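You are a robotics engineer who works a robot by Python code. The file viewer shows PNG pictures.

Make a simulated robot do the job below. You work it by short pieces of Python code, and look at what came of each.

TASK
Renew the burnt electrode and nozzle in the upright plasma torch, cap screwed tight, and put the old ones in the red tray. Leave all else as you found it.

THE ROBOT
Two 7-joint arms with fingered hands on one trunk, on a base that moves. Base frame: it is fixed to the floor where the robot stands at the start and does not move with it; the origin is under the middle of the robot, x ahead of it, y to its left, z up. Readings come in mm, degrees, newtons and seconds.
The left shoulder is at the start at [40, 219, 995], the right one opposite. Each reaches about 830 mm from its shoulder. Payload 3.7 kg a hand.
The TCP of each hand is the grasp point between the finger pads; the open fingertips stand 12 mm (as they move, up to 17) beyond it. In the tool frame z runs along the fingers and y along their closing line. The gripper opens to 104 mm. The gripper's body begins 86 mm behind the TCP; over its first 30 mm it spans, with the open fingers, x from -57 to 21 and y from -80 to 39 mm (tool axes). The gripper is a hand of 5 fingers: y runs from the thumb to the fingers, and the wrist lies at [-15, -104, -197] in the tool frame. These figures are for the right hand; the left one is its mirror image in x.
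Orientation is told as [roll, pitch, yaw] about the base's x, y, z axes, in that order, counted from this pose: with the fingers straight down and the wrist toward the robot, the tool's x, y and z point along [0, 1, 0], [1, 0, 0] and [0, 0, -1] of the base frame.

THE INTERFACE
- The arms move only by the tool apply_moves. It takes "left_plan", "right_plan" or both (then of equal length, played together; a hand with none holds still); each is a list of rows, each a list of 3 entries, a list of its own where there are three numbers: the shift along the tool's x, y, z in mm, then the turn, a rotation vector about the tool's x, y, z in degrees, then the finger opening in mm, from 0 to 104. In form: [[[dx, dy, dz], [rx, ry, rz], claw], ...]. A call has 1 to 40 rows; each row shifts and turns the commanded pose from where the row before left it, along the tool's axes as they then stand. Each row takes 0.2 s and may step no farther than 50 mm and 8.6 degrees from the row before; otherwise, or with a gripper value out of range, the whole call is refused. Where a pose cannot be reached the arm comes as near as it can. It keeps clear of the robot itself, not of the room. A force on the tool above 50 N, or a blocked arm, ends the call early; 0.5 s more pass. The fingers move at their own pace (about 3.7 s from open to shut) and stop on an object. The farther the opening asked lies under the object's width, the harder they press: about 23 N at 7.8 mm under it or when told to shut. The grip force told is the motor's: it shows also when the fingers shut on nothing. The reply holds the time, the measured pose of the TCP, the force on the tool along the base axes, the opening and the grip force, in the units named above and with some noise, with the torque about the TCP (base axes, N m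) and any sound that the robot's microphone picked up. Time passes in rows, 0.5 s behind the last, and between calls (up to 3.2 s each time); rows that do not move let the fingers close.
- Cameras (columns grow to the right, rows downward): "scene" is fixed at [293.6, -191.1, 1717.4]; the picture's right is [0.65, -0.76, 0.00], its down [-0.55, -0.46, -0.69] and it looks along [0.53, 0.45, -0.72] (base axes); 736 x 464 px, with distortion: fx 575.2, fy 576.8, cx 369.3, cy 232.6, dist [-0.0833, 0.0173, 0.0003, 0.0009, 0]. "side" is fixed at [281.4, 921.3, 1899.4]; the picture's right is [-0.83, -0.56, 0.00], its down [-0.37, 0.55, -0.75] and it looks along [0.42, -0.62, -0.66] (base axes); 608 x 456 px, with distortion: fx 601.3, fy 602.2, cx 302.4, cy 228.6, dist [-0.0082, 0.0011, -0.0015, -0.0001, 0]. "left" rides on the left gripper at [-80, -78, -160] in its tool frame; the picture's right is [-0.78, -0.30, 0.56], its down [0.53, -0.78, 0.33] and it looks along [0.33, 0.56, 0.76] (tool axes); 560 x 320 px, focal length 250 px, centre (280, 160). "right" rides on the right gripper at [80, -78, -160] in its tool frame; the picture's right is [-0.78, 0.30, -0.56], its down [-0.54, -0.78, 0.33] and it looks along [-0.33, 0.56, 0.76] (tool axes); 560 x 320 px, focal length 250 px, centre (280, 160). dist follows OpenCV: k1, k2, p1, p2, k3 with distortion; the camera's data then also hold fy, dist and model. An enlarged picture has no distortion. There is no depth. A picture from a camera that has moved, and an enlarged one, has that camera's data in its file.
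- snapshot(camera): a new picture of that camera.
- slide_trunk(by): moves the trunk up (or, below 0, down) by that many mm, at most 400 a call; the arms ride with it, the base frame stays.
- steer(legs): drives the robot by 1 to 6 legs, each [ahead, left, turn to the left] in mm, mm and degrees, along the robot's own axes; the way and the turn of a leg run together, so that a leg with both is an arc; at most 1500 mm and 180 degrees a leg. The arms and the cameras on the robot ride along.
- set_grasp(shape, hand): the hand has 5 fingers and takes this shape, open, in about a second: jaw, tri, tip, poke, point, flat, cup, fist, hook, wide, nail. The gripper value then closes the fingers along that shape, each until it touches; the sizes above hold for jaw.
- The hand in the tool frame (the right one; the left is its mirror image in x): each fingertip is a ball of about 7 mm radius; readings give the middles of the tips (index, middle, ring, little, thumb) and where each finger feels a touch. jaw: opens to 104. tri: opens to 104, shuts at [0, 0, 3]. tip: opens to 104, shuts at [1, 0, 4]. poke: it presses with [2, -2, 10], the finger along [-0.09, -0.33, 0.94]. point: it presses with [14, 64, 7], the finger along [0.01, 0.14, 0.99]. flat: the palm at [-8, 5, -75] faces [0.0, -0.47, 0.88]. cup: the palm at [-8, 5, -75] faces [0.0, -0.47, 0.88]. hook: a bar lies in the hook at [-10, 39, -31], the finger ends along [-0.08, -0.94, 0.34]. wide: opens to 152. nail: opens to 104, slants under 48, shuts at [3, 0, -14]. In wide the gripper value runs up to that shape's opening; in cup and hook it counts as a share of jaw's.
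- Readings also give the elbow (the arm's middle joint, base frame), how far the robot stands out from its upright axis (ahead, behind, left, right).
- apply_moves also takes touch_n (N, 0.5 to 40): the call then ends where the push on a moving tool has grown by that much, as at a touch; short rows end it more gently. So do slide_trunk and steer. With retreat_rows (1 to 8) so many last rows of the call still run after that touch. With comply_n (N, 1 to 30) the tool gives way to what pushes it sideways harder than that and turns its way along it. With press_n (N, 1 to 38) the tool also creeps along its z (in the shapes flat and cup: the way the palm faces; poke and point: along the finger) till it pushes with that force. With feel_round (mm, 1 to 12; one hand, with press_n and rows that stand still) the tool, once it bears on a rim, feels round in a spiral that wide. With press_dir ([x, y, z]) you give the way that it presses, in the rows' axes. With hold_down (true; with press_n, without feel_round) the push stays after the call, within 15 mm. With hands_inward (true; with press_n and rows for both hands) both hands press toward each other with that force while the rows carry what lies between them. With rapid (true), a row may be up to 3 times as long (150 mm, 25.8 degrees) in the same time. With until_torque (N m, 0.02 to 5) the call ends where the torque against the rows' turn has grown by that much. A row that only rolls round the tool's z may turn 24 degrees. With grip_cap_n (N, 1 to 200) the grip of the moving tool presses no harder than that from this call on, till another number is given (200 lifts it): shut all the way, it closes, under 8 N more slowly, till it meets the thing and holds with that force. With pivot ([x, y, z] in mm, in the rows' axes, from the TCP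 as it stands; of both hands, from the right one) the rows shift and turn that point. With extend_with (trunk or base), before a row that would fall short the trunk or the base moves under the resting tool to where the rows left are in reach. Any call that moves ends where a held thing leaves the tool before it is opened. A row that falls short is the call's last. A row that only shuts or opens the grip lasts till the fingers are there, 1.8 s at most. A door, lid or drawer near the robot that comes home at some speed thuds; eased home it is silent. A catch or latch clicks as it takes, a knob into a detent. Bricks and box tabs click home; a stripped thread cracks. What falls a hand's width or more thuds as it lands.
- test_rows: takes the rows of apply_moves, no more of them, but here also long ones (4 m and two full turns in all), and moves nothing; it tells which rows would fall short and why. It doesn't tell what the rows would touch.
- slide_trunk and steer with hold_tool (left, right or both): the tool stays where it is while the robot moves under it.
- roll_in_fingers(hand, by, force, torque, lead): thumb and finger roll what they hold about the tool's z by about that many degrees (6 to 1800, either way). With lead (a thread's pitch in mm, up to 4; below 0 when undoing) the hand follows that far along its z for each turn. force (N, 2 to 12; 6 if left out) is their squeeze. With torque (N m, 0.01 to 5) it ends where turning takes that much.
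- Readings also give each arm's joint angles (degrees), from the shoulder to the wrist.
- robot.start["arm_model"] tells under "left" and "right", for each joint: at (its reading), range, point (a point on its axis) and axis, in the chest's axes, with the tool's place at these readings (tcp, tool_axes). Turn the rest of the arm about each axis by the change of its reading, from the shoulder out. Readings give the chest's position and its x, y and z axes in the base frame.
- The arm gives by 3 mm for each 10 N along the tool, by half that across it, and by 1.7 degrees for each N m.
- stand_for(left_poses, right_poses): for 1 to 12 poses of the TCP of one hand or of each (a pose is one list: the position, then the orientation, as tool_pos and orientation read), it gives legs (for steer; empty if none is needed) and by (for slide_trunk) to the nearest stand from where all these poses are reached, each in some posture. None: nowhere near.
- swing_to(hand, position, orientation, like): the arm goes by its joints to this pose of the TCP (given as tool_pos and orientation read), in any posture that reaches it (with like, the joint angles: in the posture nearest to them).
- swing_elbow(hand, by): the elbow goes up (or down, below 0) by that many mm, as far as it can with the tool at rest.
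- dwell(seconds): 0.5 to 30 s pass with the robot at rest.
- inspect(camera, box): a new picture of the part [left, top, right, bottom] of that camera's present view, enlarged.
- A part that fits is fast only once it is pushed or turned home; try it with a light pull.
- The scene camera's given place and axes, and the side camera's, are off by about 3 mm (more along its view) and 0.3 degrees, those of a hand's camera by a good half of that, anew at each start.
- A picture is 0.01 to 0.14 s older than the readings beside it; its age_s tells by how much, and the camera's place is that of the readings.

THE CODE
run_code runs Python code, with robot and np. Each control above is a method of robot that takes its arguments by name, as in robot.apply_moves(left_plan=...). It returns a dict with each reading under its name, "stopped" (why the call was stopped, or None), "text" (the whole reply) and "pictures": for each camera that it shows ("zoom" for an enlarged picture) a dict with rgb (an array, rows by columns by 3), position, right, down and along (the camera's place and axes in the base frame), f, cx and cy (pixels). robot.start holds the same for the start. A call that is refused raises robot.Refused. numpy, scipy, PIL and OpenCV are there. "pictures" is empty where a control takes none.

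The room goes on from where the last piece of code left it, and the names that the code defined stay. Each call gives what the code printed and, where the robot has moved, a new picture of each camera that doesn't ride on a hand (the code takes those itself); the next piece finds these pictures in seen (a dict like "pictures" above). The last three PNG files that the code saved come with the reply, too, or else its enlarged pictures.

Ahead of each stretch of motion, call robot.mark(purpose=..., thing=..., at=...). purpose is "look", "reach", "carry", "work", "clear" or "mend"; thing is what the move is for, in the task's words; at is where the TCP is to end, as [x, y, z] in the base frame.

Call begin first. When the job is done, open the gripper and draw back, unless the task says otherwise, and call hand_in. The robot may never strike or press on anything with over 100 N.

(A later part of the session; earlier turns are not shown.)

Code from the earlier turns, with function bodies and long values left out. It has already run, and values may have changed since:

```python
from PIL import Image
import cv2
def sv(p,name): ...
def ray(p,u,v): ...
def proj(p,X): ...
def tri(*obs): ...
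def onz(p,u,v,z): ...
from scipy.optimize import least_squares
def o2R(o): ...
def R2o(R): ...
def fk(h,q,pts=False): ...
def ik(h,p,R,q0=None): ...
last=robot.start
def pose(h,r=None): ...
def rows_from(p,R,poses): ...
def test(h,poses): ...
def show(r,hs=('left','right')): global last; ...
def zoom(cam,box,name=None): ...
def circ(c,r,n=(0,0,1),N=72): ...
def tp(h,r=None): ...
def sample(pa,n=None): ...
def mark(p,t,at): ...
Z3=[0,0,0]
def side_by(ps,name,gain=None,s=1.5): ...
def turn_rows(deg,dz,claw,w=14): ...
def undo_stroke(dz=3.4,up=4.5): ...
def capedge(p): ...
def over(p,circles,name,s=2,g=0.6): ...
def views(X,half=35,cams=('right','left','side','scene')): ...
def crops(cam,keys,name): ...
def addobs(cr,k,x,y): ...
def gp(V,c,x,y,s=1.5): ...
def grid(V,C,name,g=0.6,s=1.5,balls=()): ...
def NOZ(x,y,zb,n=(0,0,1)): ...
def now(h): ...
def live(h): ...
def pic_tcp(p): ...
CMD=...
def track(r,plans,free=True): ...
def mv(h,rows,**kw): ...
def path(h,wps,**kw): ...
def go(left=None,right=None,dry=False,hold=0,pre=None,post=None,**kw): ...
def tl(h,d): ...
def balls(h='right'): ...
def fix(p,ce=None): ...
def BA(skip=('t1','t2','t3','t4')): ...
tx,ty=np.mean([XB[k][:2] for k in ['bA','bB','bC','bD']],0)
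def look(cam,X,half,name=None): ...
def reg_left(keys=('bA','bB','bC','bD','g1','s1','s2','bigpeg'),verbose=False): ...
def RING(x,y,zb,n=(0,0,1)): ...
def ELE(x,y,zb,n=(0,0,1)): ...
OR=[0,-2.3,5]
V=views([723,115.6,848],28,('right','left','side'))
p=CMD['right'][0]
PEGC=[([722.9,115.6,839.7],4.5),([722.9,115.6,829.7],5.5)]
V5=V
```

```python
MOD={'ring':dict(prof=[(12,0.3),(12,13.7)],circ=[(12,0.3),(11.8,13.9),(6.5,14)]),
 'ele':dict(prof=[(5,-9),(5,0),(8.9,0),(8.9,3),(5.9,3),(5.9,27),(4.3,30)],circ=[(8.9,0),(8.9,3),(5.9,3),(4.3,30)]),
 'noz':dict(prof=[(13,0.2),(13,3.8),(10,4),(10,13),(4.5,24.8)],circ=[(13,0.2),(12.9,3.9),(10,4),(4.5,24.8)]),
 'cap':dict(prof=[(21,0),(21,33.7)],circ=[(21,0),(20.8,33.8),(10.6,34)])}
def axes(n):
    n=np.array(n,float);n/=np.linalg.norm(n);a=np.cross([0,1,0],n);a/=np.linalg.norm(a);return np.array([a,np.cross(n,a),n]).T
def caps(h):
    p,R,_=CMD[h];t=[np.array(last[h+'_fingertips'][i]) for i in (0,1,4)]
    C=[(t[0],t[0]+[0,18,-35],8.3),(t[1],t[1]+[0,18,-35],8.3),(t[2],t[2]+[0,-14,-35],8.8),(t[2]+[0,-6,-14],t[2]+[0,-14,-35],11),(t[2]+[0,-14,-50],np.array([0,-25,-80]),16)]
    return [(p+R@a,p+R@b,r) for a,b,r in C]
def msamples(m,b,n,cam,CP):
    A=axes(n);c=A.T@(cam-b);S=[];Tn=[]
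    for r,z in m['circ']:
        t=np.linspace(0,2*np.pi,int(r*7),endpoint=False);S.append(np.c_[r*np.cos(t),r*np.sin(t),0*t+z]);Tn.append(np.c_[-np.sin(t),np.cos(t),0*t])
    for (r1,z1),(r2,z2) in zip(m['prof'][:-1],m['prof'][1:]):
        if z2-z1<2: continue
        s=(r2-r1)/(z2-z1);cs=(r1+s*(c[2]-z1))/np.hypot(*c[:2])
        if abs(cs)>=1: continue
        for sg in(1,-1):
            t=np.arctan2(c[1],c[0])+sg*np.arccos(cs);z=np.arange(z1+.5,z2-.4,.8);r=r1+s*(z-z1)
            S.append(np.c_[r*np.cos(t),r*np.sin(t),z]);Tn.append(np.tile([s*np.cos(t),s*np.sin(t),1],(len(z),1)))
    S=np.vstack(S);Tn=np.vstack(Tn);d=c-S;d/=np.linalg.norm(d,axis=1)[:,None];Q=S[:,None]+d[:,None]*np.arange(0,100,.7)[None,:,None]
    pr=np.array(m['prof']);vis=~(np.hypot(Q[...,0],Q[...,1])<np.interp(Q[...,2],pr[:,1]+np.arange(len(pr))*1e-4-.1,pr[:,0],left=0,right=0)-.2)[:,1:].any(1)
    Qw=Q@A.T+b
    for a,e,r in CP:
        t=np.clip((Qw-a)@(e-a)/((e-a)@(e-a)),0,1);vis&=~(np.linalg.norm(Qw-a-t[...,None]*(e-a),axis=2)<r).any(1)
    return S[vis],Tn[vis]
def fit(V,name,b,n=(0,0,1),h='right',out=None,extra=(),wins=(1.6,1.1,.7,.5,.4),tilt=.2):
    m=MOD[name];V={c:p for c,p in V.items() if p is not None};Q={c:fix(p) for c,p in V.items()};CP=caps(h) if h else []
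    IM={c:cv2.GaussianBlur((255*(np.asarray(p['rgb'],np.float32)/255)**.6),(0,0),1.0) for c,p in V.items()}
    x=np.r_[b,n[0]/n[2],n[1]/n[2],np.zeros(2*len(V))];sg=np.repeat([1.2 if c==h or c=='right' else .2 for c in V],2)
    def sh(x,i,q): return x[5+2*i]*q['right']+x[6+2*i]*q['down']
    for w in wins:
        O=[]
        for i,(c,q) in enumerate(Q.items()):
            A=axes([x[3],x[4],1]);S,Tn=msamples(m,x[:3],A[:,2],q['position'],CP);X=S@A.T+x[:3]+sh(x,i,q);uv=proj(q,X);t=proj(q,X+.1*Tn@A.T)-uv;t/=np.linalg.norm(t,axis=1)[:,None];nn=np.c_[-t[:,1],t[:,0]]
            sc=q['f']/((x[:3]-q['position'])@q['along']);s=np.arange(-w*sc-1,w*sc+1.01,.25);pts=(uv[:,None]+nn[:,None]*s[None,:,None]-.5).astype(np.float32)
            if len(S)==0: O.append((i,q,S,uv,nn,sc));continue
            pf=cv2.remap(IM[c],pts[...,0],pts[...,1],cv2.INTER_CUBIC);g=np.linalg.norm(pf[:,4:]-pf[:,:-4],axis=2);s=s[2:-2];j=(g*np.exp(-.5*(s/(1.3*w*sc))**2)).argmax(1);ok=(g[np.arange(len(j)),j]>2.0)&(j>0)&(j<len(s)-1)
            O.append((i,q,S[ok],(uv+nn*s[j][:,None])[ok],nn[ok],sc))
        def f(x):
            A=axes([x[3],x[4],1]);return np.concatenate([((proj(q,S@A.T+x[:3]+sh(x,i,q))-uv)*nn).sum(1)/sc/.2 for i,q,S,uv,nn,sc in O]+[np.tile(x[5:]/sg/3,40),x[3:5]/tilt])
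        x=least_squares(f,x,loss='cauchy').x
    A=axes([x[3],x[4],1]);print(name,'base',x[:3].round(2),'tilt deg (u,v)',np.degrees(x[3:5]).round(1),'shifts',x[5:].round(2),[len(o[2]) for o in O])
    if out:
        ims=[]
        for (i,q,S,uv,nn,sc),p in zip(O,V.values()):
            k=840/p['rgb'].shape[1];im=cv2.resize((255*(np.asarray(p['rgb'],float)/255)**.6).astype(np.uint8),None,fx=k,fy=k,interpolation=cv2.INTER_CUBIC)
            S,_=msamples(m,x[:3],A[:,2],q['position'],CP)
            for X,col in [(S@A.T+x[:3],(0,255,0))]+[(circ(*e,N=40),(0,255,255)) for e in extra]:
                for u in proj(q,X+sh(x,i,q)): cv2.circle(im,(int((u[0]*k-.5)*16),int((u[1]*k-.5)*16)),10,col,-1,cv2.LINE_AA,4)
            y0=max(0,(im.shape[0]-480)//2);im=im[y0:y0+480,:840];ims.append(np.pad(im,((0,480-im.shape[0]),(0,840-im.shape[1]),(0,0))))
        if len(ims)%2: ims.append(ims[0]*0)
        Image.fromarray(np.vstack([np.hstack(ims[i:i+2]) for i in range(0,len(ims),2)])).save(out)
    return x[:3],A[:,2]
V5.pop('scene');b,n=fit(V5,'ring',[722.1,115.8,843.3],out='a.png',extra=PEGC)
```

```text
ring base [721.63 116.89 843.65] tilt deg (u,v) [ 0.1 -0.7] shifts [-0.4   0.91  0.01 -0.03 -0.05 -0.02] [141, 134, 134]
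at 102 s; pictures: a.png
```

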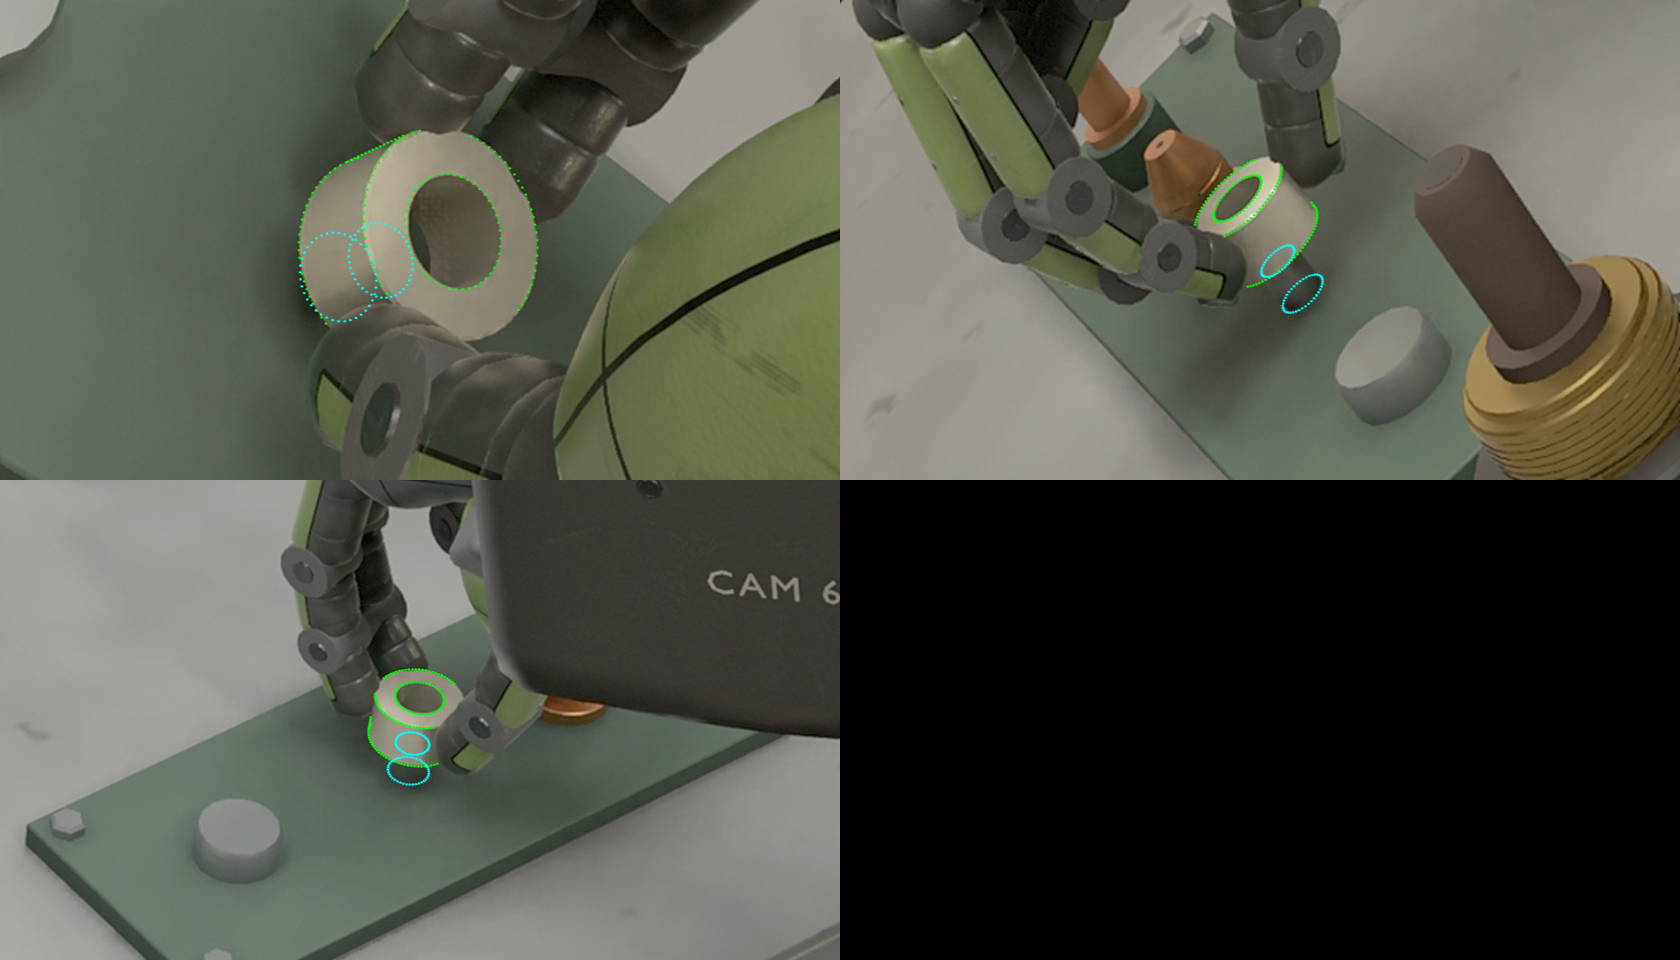

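```python
mark('carry','swirl ring',CMD['right'][0]+[1.2,-1.2,-13.7])
r=mv('right',[[tl('right',d),Z3,0] for d in ([1.2,-1.2,-1.7],[0,0,-3],[0,0,-3],[0,0,-3],[0,0,-2],[0,0,-1])]+[[Z3,Z3,0]]*2,touch_n=3)
V=views([723,115.6,838],28,('right','left','side'));b,n=fit(V,'ring',[722.9,115.6,830],out='a.png',extra=PEGC)
```

```text
t 103.5 stopped: None
right T [724.  115.3 843.2] [-0.1 -2.2  4.9] F [ 0.8 -0.2  0.4] M [-0.01 -0.    0.01] gap 17.6 grip 6.4
  > left_mean force: [0.01, 0.01, 0.03]
  > left_touch: [[-6.7, 18.3, 4.0], [7.9, 19.5, 4.2], -, -, [0.8, -21.4, 3.4]]
  > right_mean force: [0.34, 0.07, 0.03]
  > right_touch: [[4.6, 11.3, 3.2], [-7.6, 10.0, 4.1], -, -, [0.9, -12.3, 3.4]]
  > right joints allow a turn about the tool's z of: [110.0, -220.0]
  tips [[8.7, 15.0, 4.2], [-8.6, 15.1, 4.4], [0.3, -16.6, 3.1]]
  resid right [ 0.2  0.2 -0.7]
  cmd right [724.02 114.44 843.13] [-0.02 -2.28  4.99]
ring base [723.85 115.81 829.96] tilt deg (u,v) [-0.2 -0.4] shifts [-0.22  0.56  0.03 -0.11 -0.09 -0.02] [130, 132, 126]
at 104 s; pictures: scene, side, a.png
```

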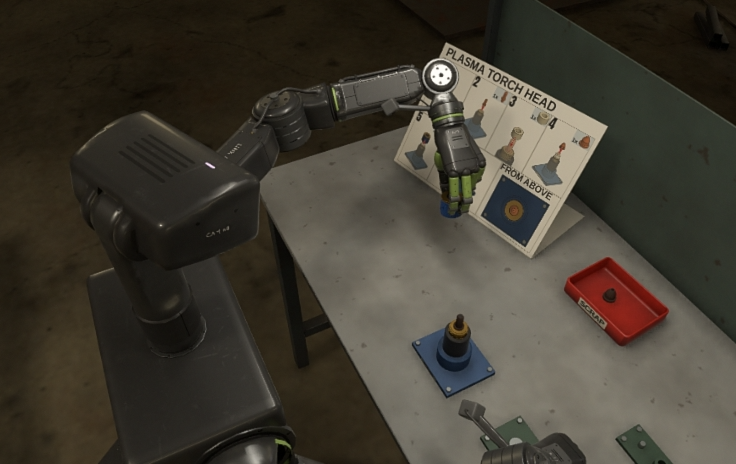

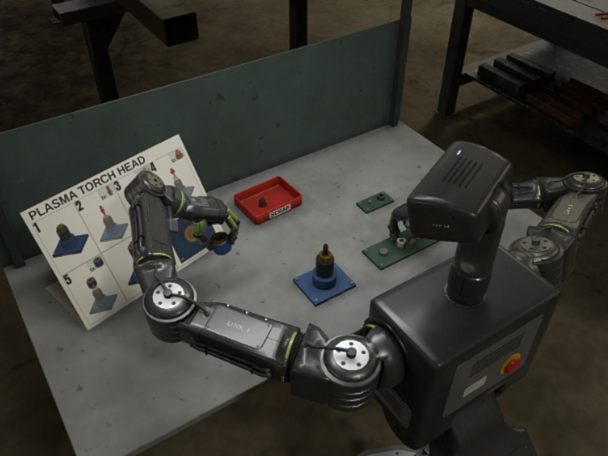

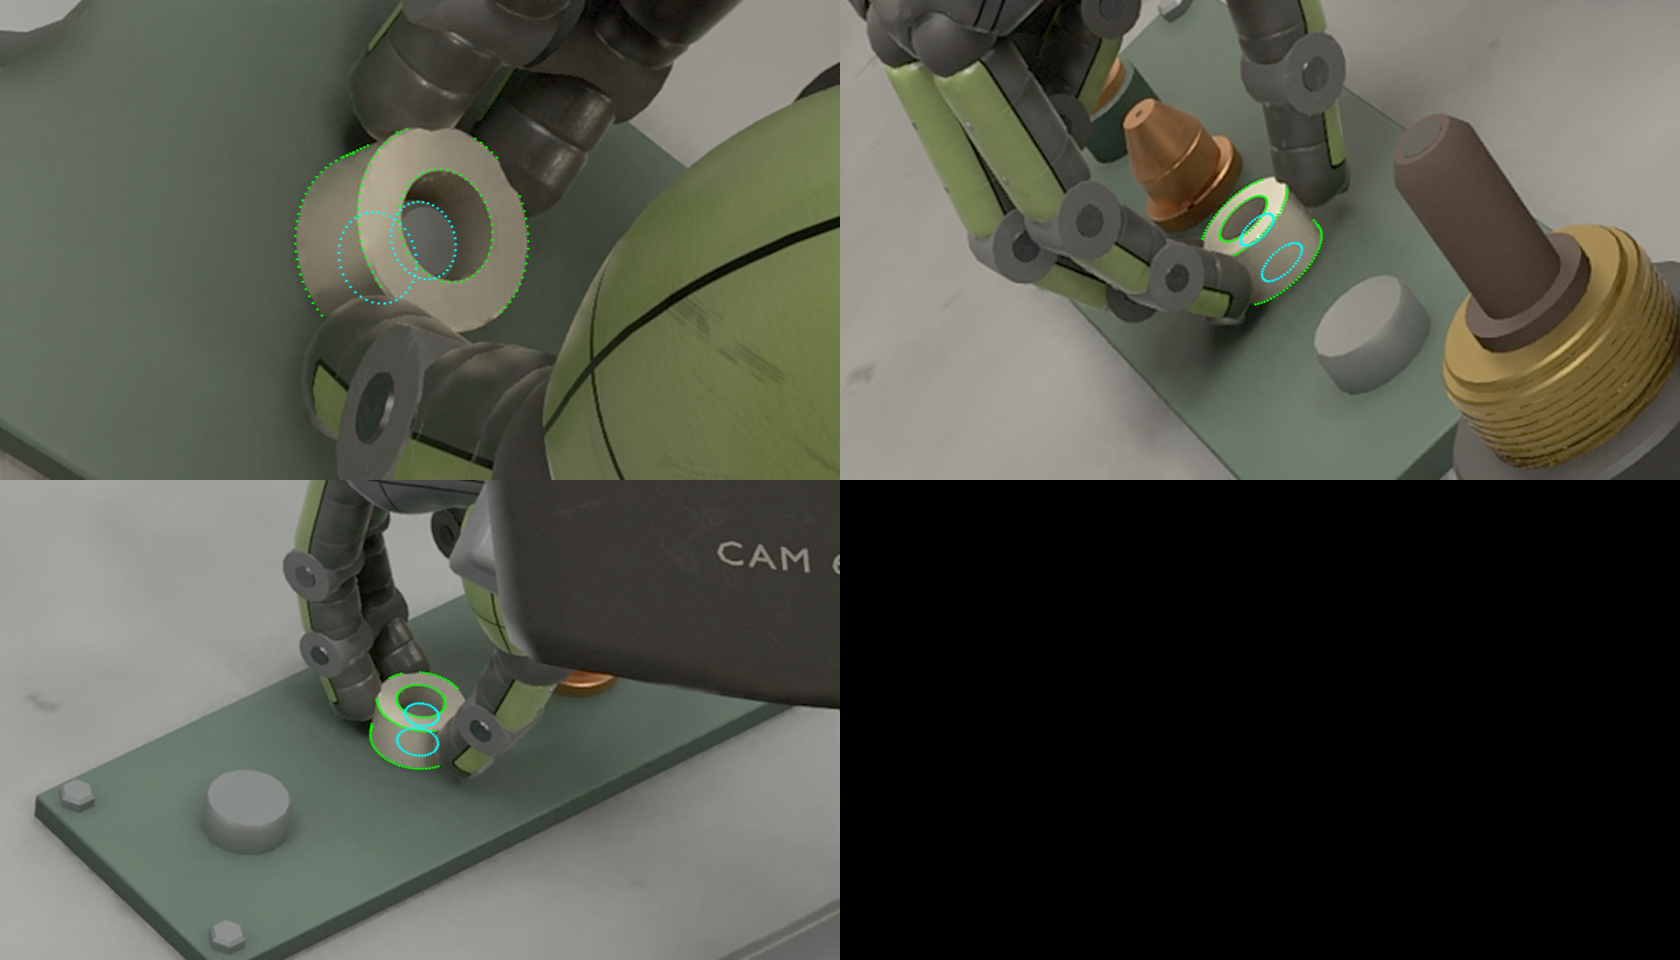

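```python
reg_left();Ve=views([tx,ty,940],26,('left','side','scene'));be,ne=fit(Ve,'ele',[tx,ty,925.3],h=None,out='b.png')
RINGCMD=CMD['right'][0].copy()
mark('clear','swirl ring',RINGCMD+[0,0,30])
r=mv('right',[[Z3,Z3,35]])
mark('reach','burnt electrode',[tx,ty,949])
r=go(right=path('right',[(RINGCMD+[0,0,35],OR,34,18),([723,150,935],OR,32),([tx,ty-35,990],OR,28),([tx,ty,985],OR,26,20),([tx,ty,949],OR,26,12)]),hold=2)
reg_left();V=views([tx,ty,940],30,('right','left','side'));print(np.round(balls(),1));grid(V,ELE(tx,ty,925.3),'a.png',balls=balls())
```

```text
left reg 8 [-0.46 -0.17  1.13 -0.02 -0.   -0.02] rms px 0.16
ele base [722.17 360.07 925.38] tilt deg (u,v) [-0.3 -0.1] shifts [ 0.05  0.09  0.04 -0.15 -0.09  0.03] [197, 206, 203]
t 104.8 stopped: None
right T [724.1 115.2 843.4] [-0.2 -2.2  4.9] F [-0.3  0.2  0.4] M [-0.    0.03  0.01] gap 36.2 grip 0.0
  > left_mean force: [-0.06, -0.08, -0.55]
  > left_touch: [[-7.1, 18.2, 3.9], [7.9, 18.8, 3.5], -, -, [1.1, -21.8, 2.9]]
  > right_mean force: [-0.1, 0.27, 0.03]
  > right joints allow a turn about the tool's z of: [110.0, -220.0]
  tips [[8.8, 25.4, 3.7], [-9.3, 24.6, 3.8], [-0.3, -25.9, 3.1]]
  resid right [ 0.2  0.1 -0.4]
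  cmd right [724.03 114.45 843.1 ] [-0.03 -2.28  4.99]
t 109.4 stopped: None
right T [723.  361.  949.9] [ 0.1 -2.2  4.9] F [-0.8  0.5  0.8] M [ 0.01 -0.02  0.03] gap 25.7 grip 0.0
  > left_mean force: [0.13, 0.09, -0.73]
  > left_touch: [[-7.5, 17.9, 4.3], [7.5, 18.9, 3.8], -, -, [0.0, -20.7, 2.3]]
  > right_mean force: [0.26, -0.1, -0.16]
  > right joints allow a turn about the tool's z of: [120.0, -230.0]
  resid right [0.5 0.5 1.5]
  cmd right [722.51 359.89 949.11] [ 0.01 -2.29  4.99]
  left reg 7 [ 0.07  0.75  0.25  0.01 -0.04 -0.01] rms px 0.05
[[742.4 370.4 946. ]
 [743.4 352.9 946.5]
 [702.  358.5 945.6]]
at 109 s; pictures: scene, side, b.png, a.png
```

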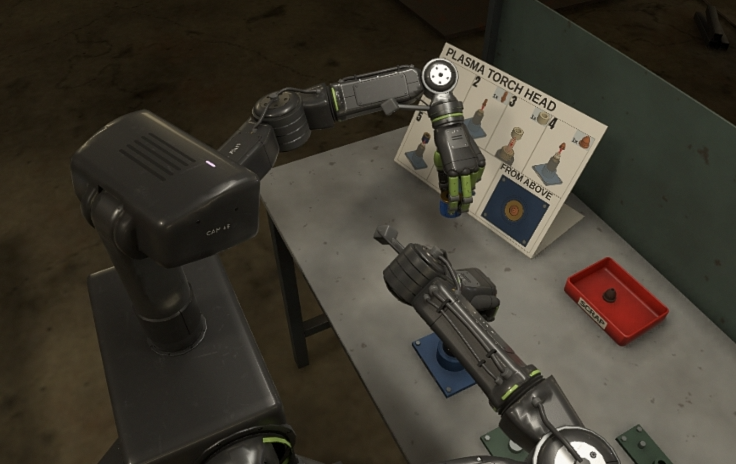

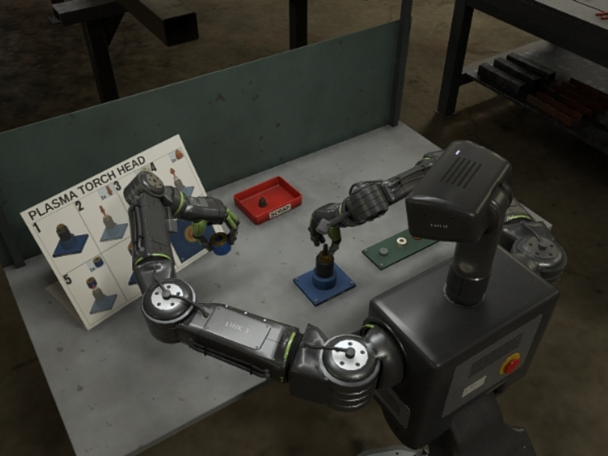

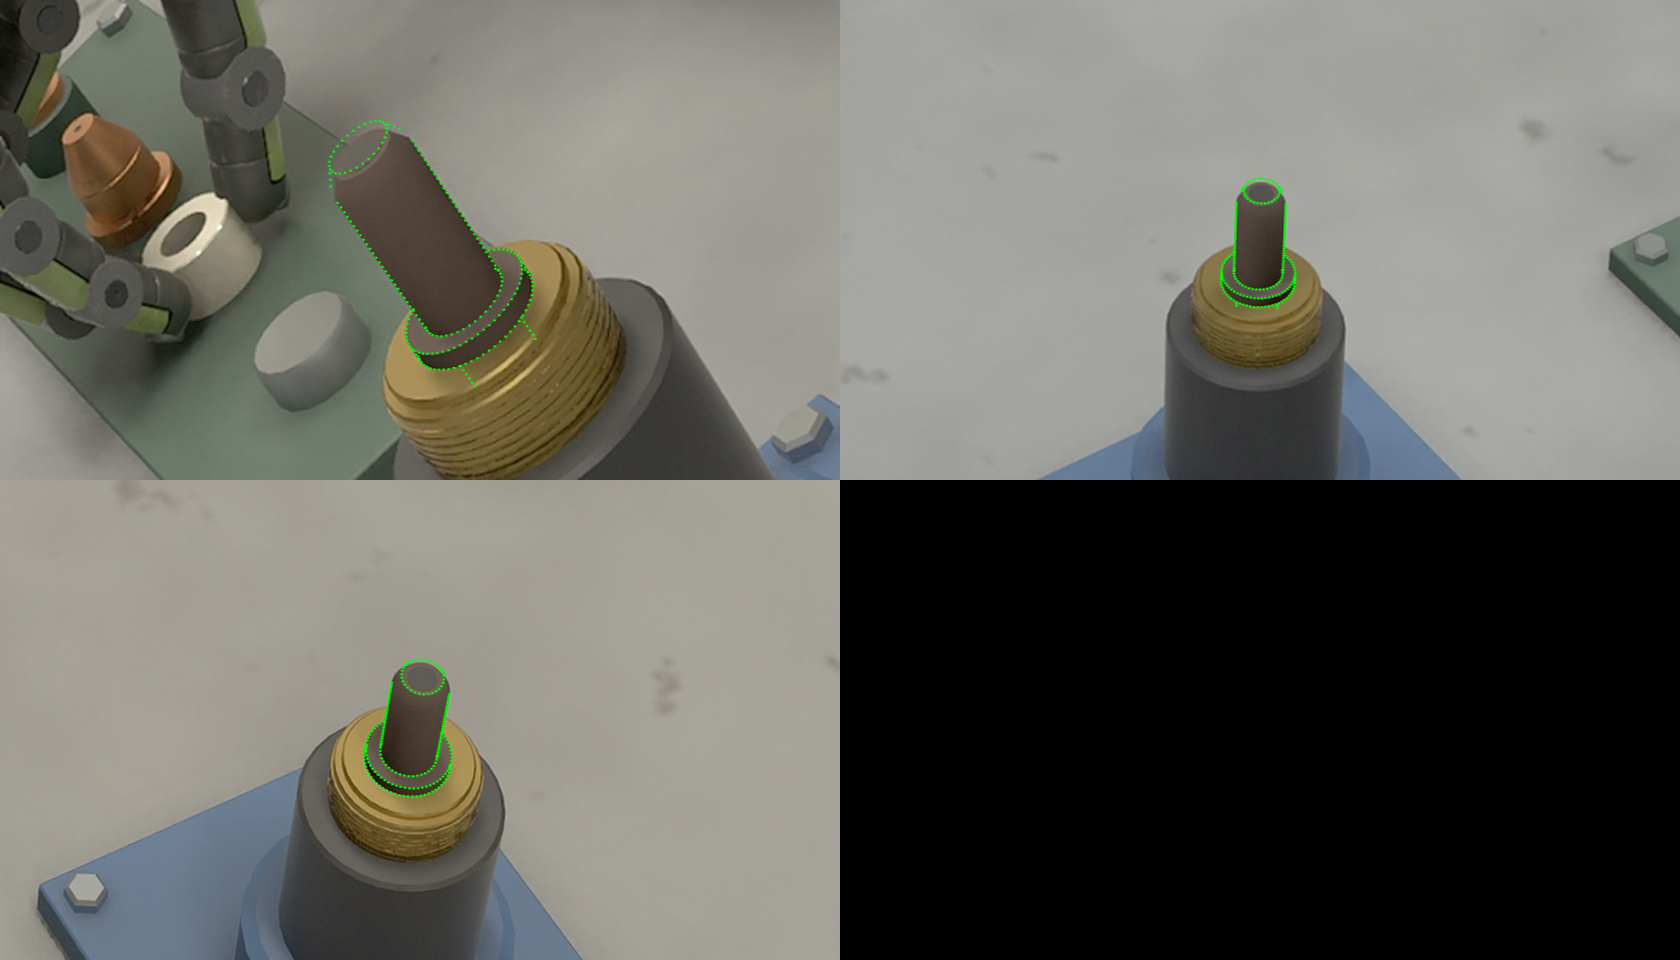

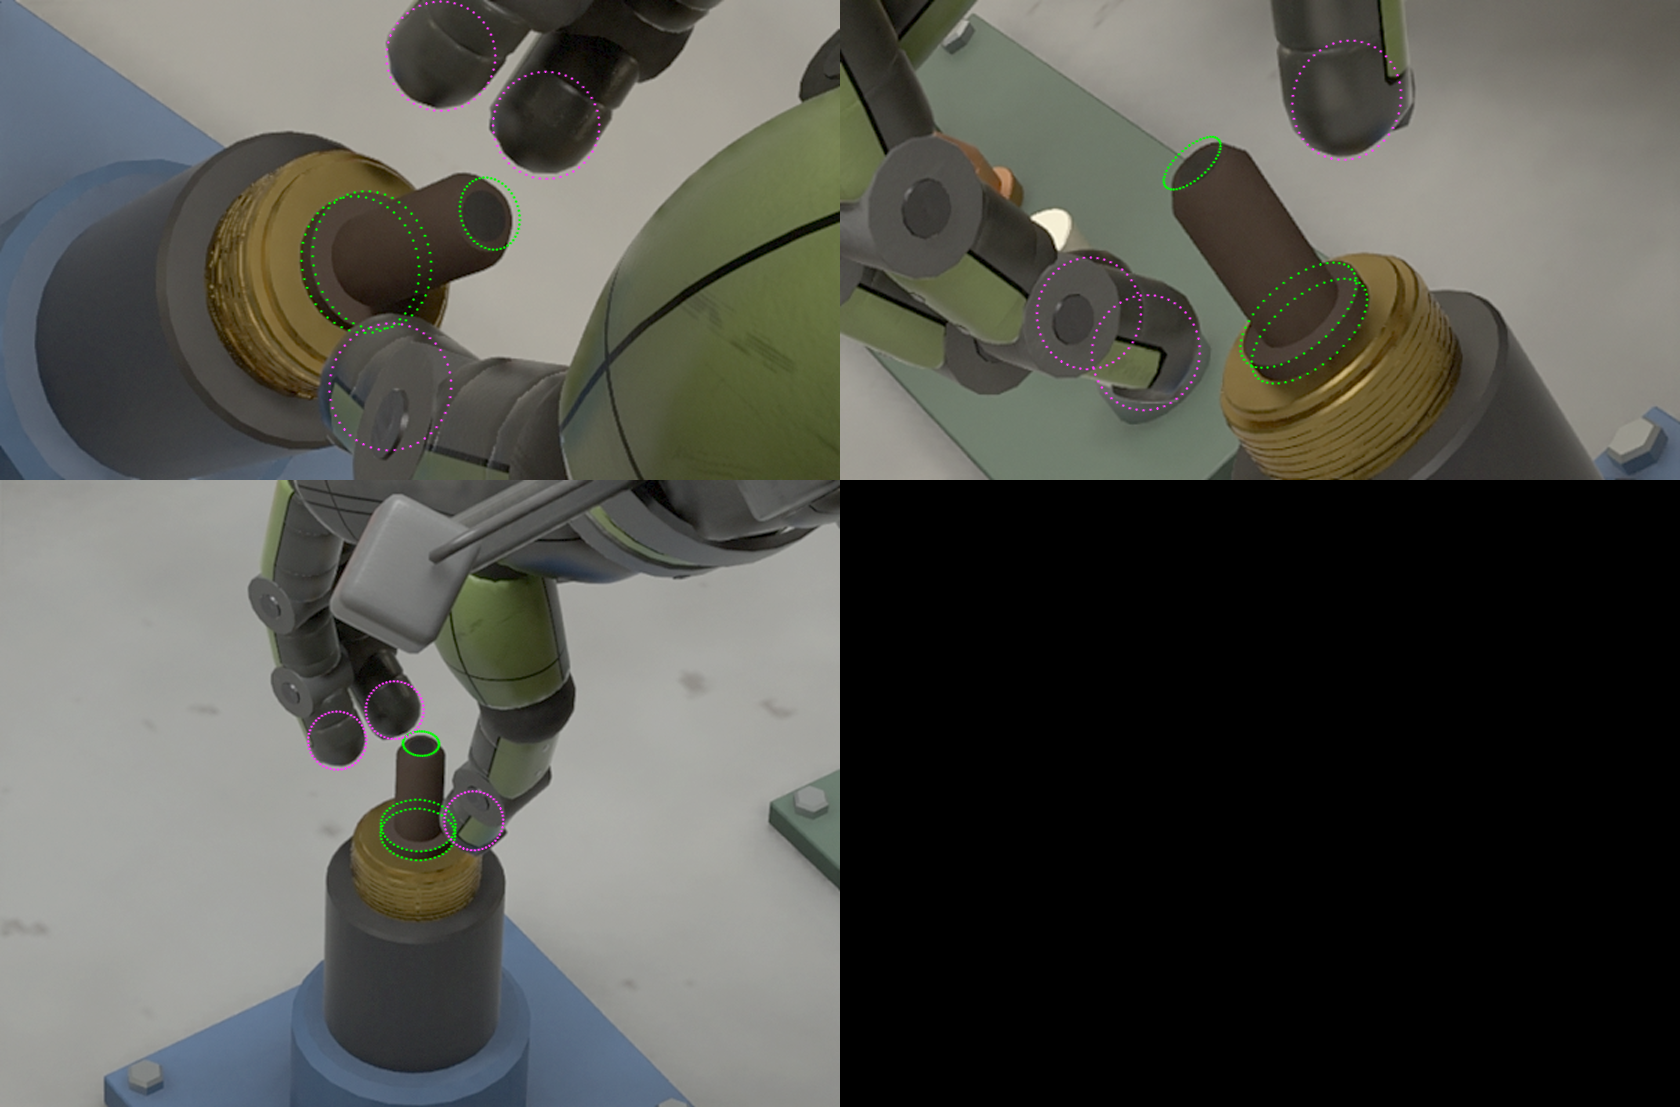

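```python
mark('reach','burnt electrode',[tx,ty,949])
r=mv('right',[[Z3,Z3,0],[Z3,Z3,0],[Z3,Z3,0]],grip_cap_n=6)
V=views([tx,ty,940],30,('right','left','side'));b,n=fit(V,'ele',be,out='b.png')
mark('carry','burnt electrode',[tx,ty,975])
r=mv('right',[[tl('right',[0,0,d]),Z3,0] for d in (1.5,3,4,5,5,5,2.5)],touch_n=5)
reg_left();V=views([tx,ty,952],36,('right','left','side'));b,n=fit(V,'ele',b+[0,0,CMD['right'][0][2]-949.1],out='a.png',extra=[([tx,ty,925.3],5.5),([tx,ty,925.3],14)]);V6=V
```

```text
t 111.3 stopped: None
right T [723.  361.1 949.7] [-0.  -2.2  4.9] F [ 1.1 -0.3  1.2] M [0. 0. 0.] gap 4.3 grip 4.6
  > left_mean force: [-0.06, -0.02, -0.88]
  > left_touch: [[-6.9, 18.3, 4.1], [7.9, 19.2, 3.8], -, -, [0.2, -21.2, 2.4]]
  > right_mean force: [0.15, 0.05, 0.1]
  > right_touch: [[4.1, 3.6, 3.3], [-4.4, 4.3, 4.1], -, -, [0.3, -5.4, 3.3]]
  > right joints allow a turn about the tool's z of: [120.0, -230.0]
  tips [[8.5, 7.0, 4.0], [-8.1, 8.5, 4.8], [-0.7, -10.8, 3.2]]
  resid right [0.4 0.6 1.2]
  cmd right [722.54 359.93 949.2 ] [ 0.01 -2.29  4.99]
ele base [722.6  360.17 925.67] tilt deg (u,v) [-0.1  0.1] shifts [-0.13 -0.14  0.12  0.01  0.01 -0.12] [103, 139, 125]
t 113.4 stopped: None
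right T [722.2 360.9 975.2] [-0.  -2.2  4.9] F [0.  0.  0.6] M [0.03 0.01 0.  ] gap 5.7 grip 4.5
  > left_touch: [[-7.0, 17.5, 3.6], [8.0, 19.1, 4.2], -, -, [0.7, -20.6, 3.6]]
  > right_touch: [[3.8, 4.2, 4.1], [-6.2, 4.9, 3.9], -, -, [-0.1, -4.7, 3.5]]
  > right joints allow a turn about the tool's z of: [120.0, -230.0]
  tips [[7.8, 6.7, 4.8], [-8.8, 7.8, 4.0], [0.1, -10.5, 1.5]]
  resid right [-0.3  1.1  0.3]
  cmd right [722.52 360.   975.22] [ 0.01 -2.28  4.98]
  left reg 8 [-0.    0.92  0.18  0.02 -0.03 -0.02] rms px 0.07
ele base [721.97 360.66 951.73] tilt deg (u,v) [ 2.7 -2.2] shifts [-0.26 -0.54  0.12  0.04  0.03 -0.12] [59, 140, 123]
at 113 s; pictures: scene, side, b.png, a.png
```

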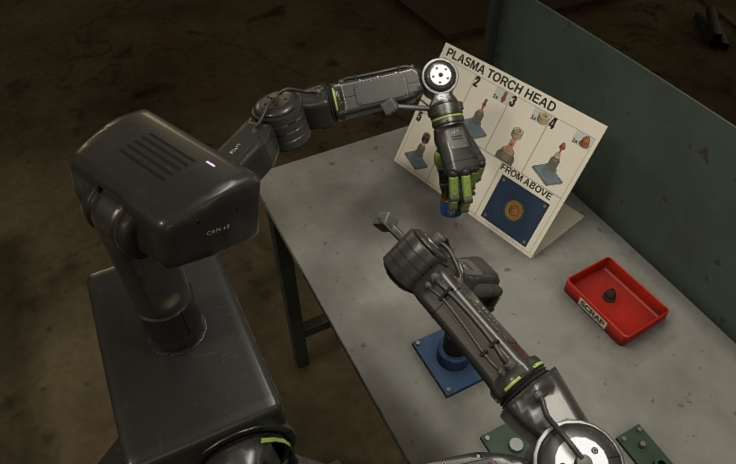

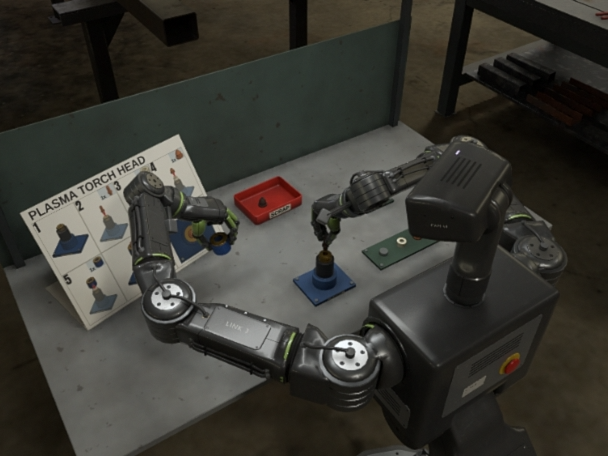

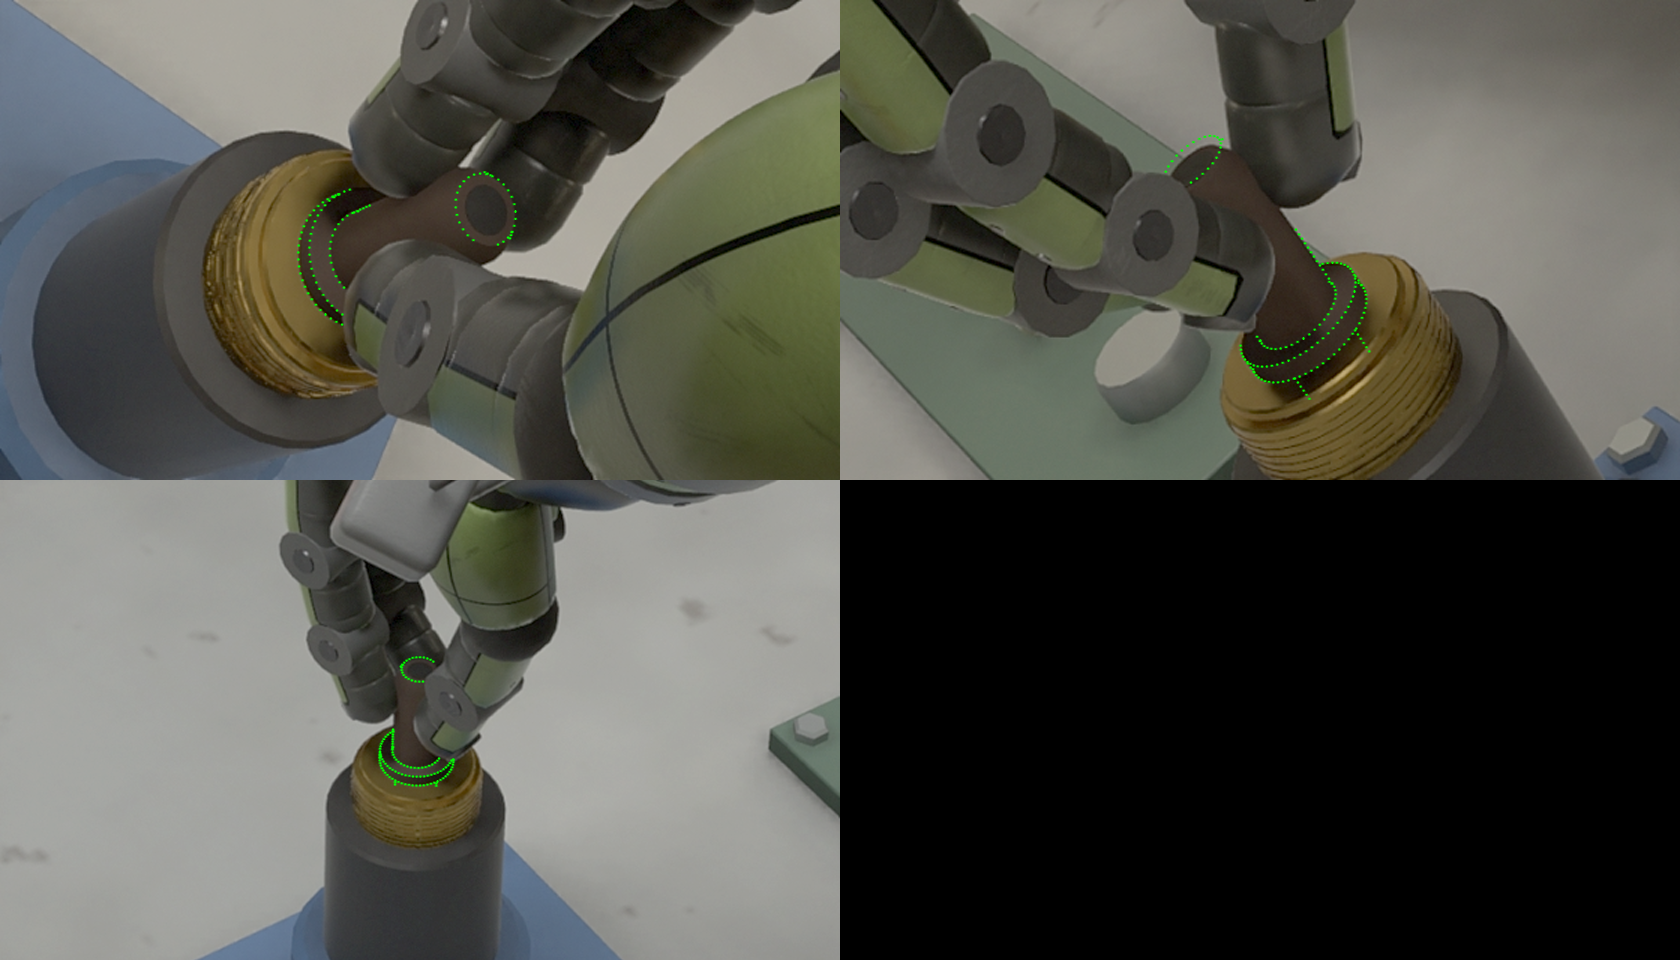

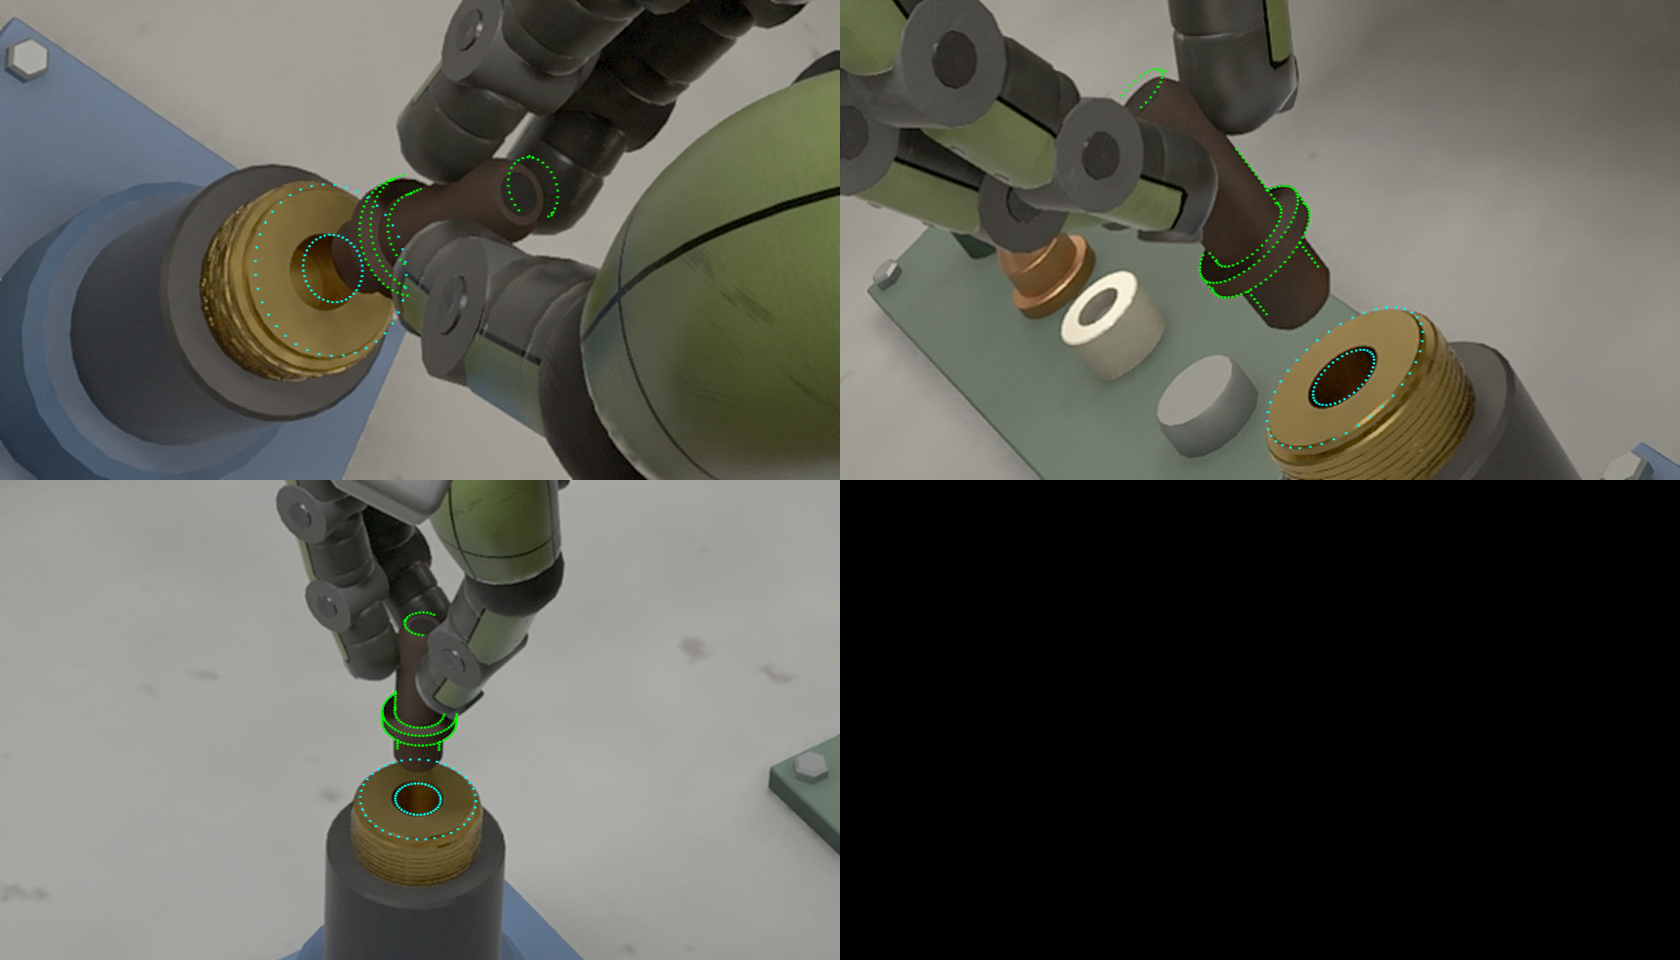

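```python
MOD['ele']=dict(prof=[(4.9,-11),(5.9,-9.5),(5.9,0),(8.9,0),(8.9,3),(5.9,3),(5.9,27),(4.3,30)],circ=[(5.9,-9.5),(8.9,0),(8.9,3),(5.9,3),(4.3,30)])
MOD['stub']=dict(prof=[(14,-1),(14,0)],circ=[(6.4,0),(14,0)])
b,n=fit(V6,'ele',b,n,out='b.png')
mark('carry','burnt electrode',[1058,280,863])
r=go(right=path('right',[([tx+8,ty,992],OR,0,15),([800,345,1000],[0,-5,5],0),([1035,285,935],[0,-20,10],0),([1056,280,895],[0,-20,10],0,22),([1058,280,863],[0,-20,10],0,14)]),hold=1)
reg_left();Vs=views([tx,ty,925],22,('left','side','scene'));bs,ns=fit(Vs,'stub',[tx,ty,925.3],h=None,out='c.png',tilt=.001)
V=views([1064,290,840],45,('right','side'));grid(V,[],'a.png')
```

```text
ele base [721.94 360.69 951.71] tilt deg (u,v) [ 2.8 -2.4] shifts [-0.24 -0.55  0.1   0.05  0.05 -0.11] [68, 165, 150]
t 117.4 stopped: None
right T [1057.8  280.1  862.9] [  0.1 -19.9   9.9] F [0.9 0.2 0.2] M [0.03 0.   0.01] gap 4.6 grip 5.9
  > left_touch: [[-7.5, 18.8, 4.1], [8.6, 19.3, 4.0], -, -, [-0.1, -20.6, 2.8]]
  > right_touch: [[4.3, 5.2, 4.2], [-6.6, 5.4, 3.3], -, -, [0.1, -4.7, 3.4]]
  > right joints allow a turn about the tool's z of: [50.0, -10.0]
  resid right [ 0.2  0.4 -0. ]
  cmd right [1058.01  280.03  863.  ] [  0.   -19.99   9.99]
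  left reg 8 [-0.05  1.05  0.34  0.03 -0.03 -0.04] rms px 0.11
stub base [722.66 360.13 925.39] tilt deg (u,v) [ 1.6 -0. ] shifts [ 0.06  0.07  0.08 -0.11 -0.07 -0.06] [139, 139, 139]
at 117 s; pictures: scene, side, b.png, c.png, a.png
```

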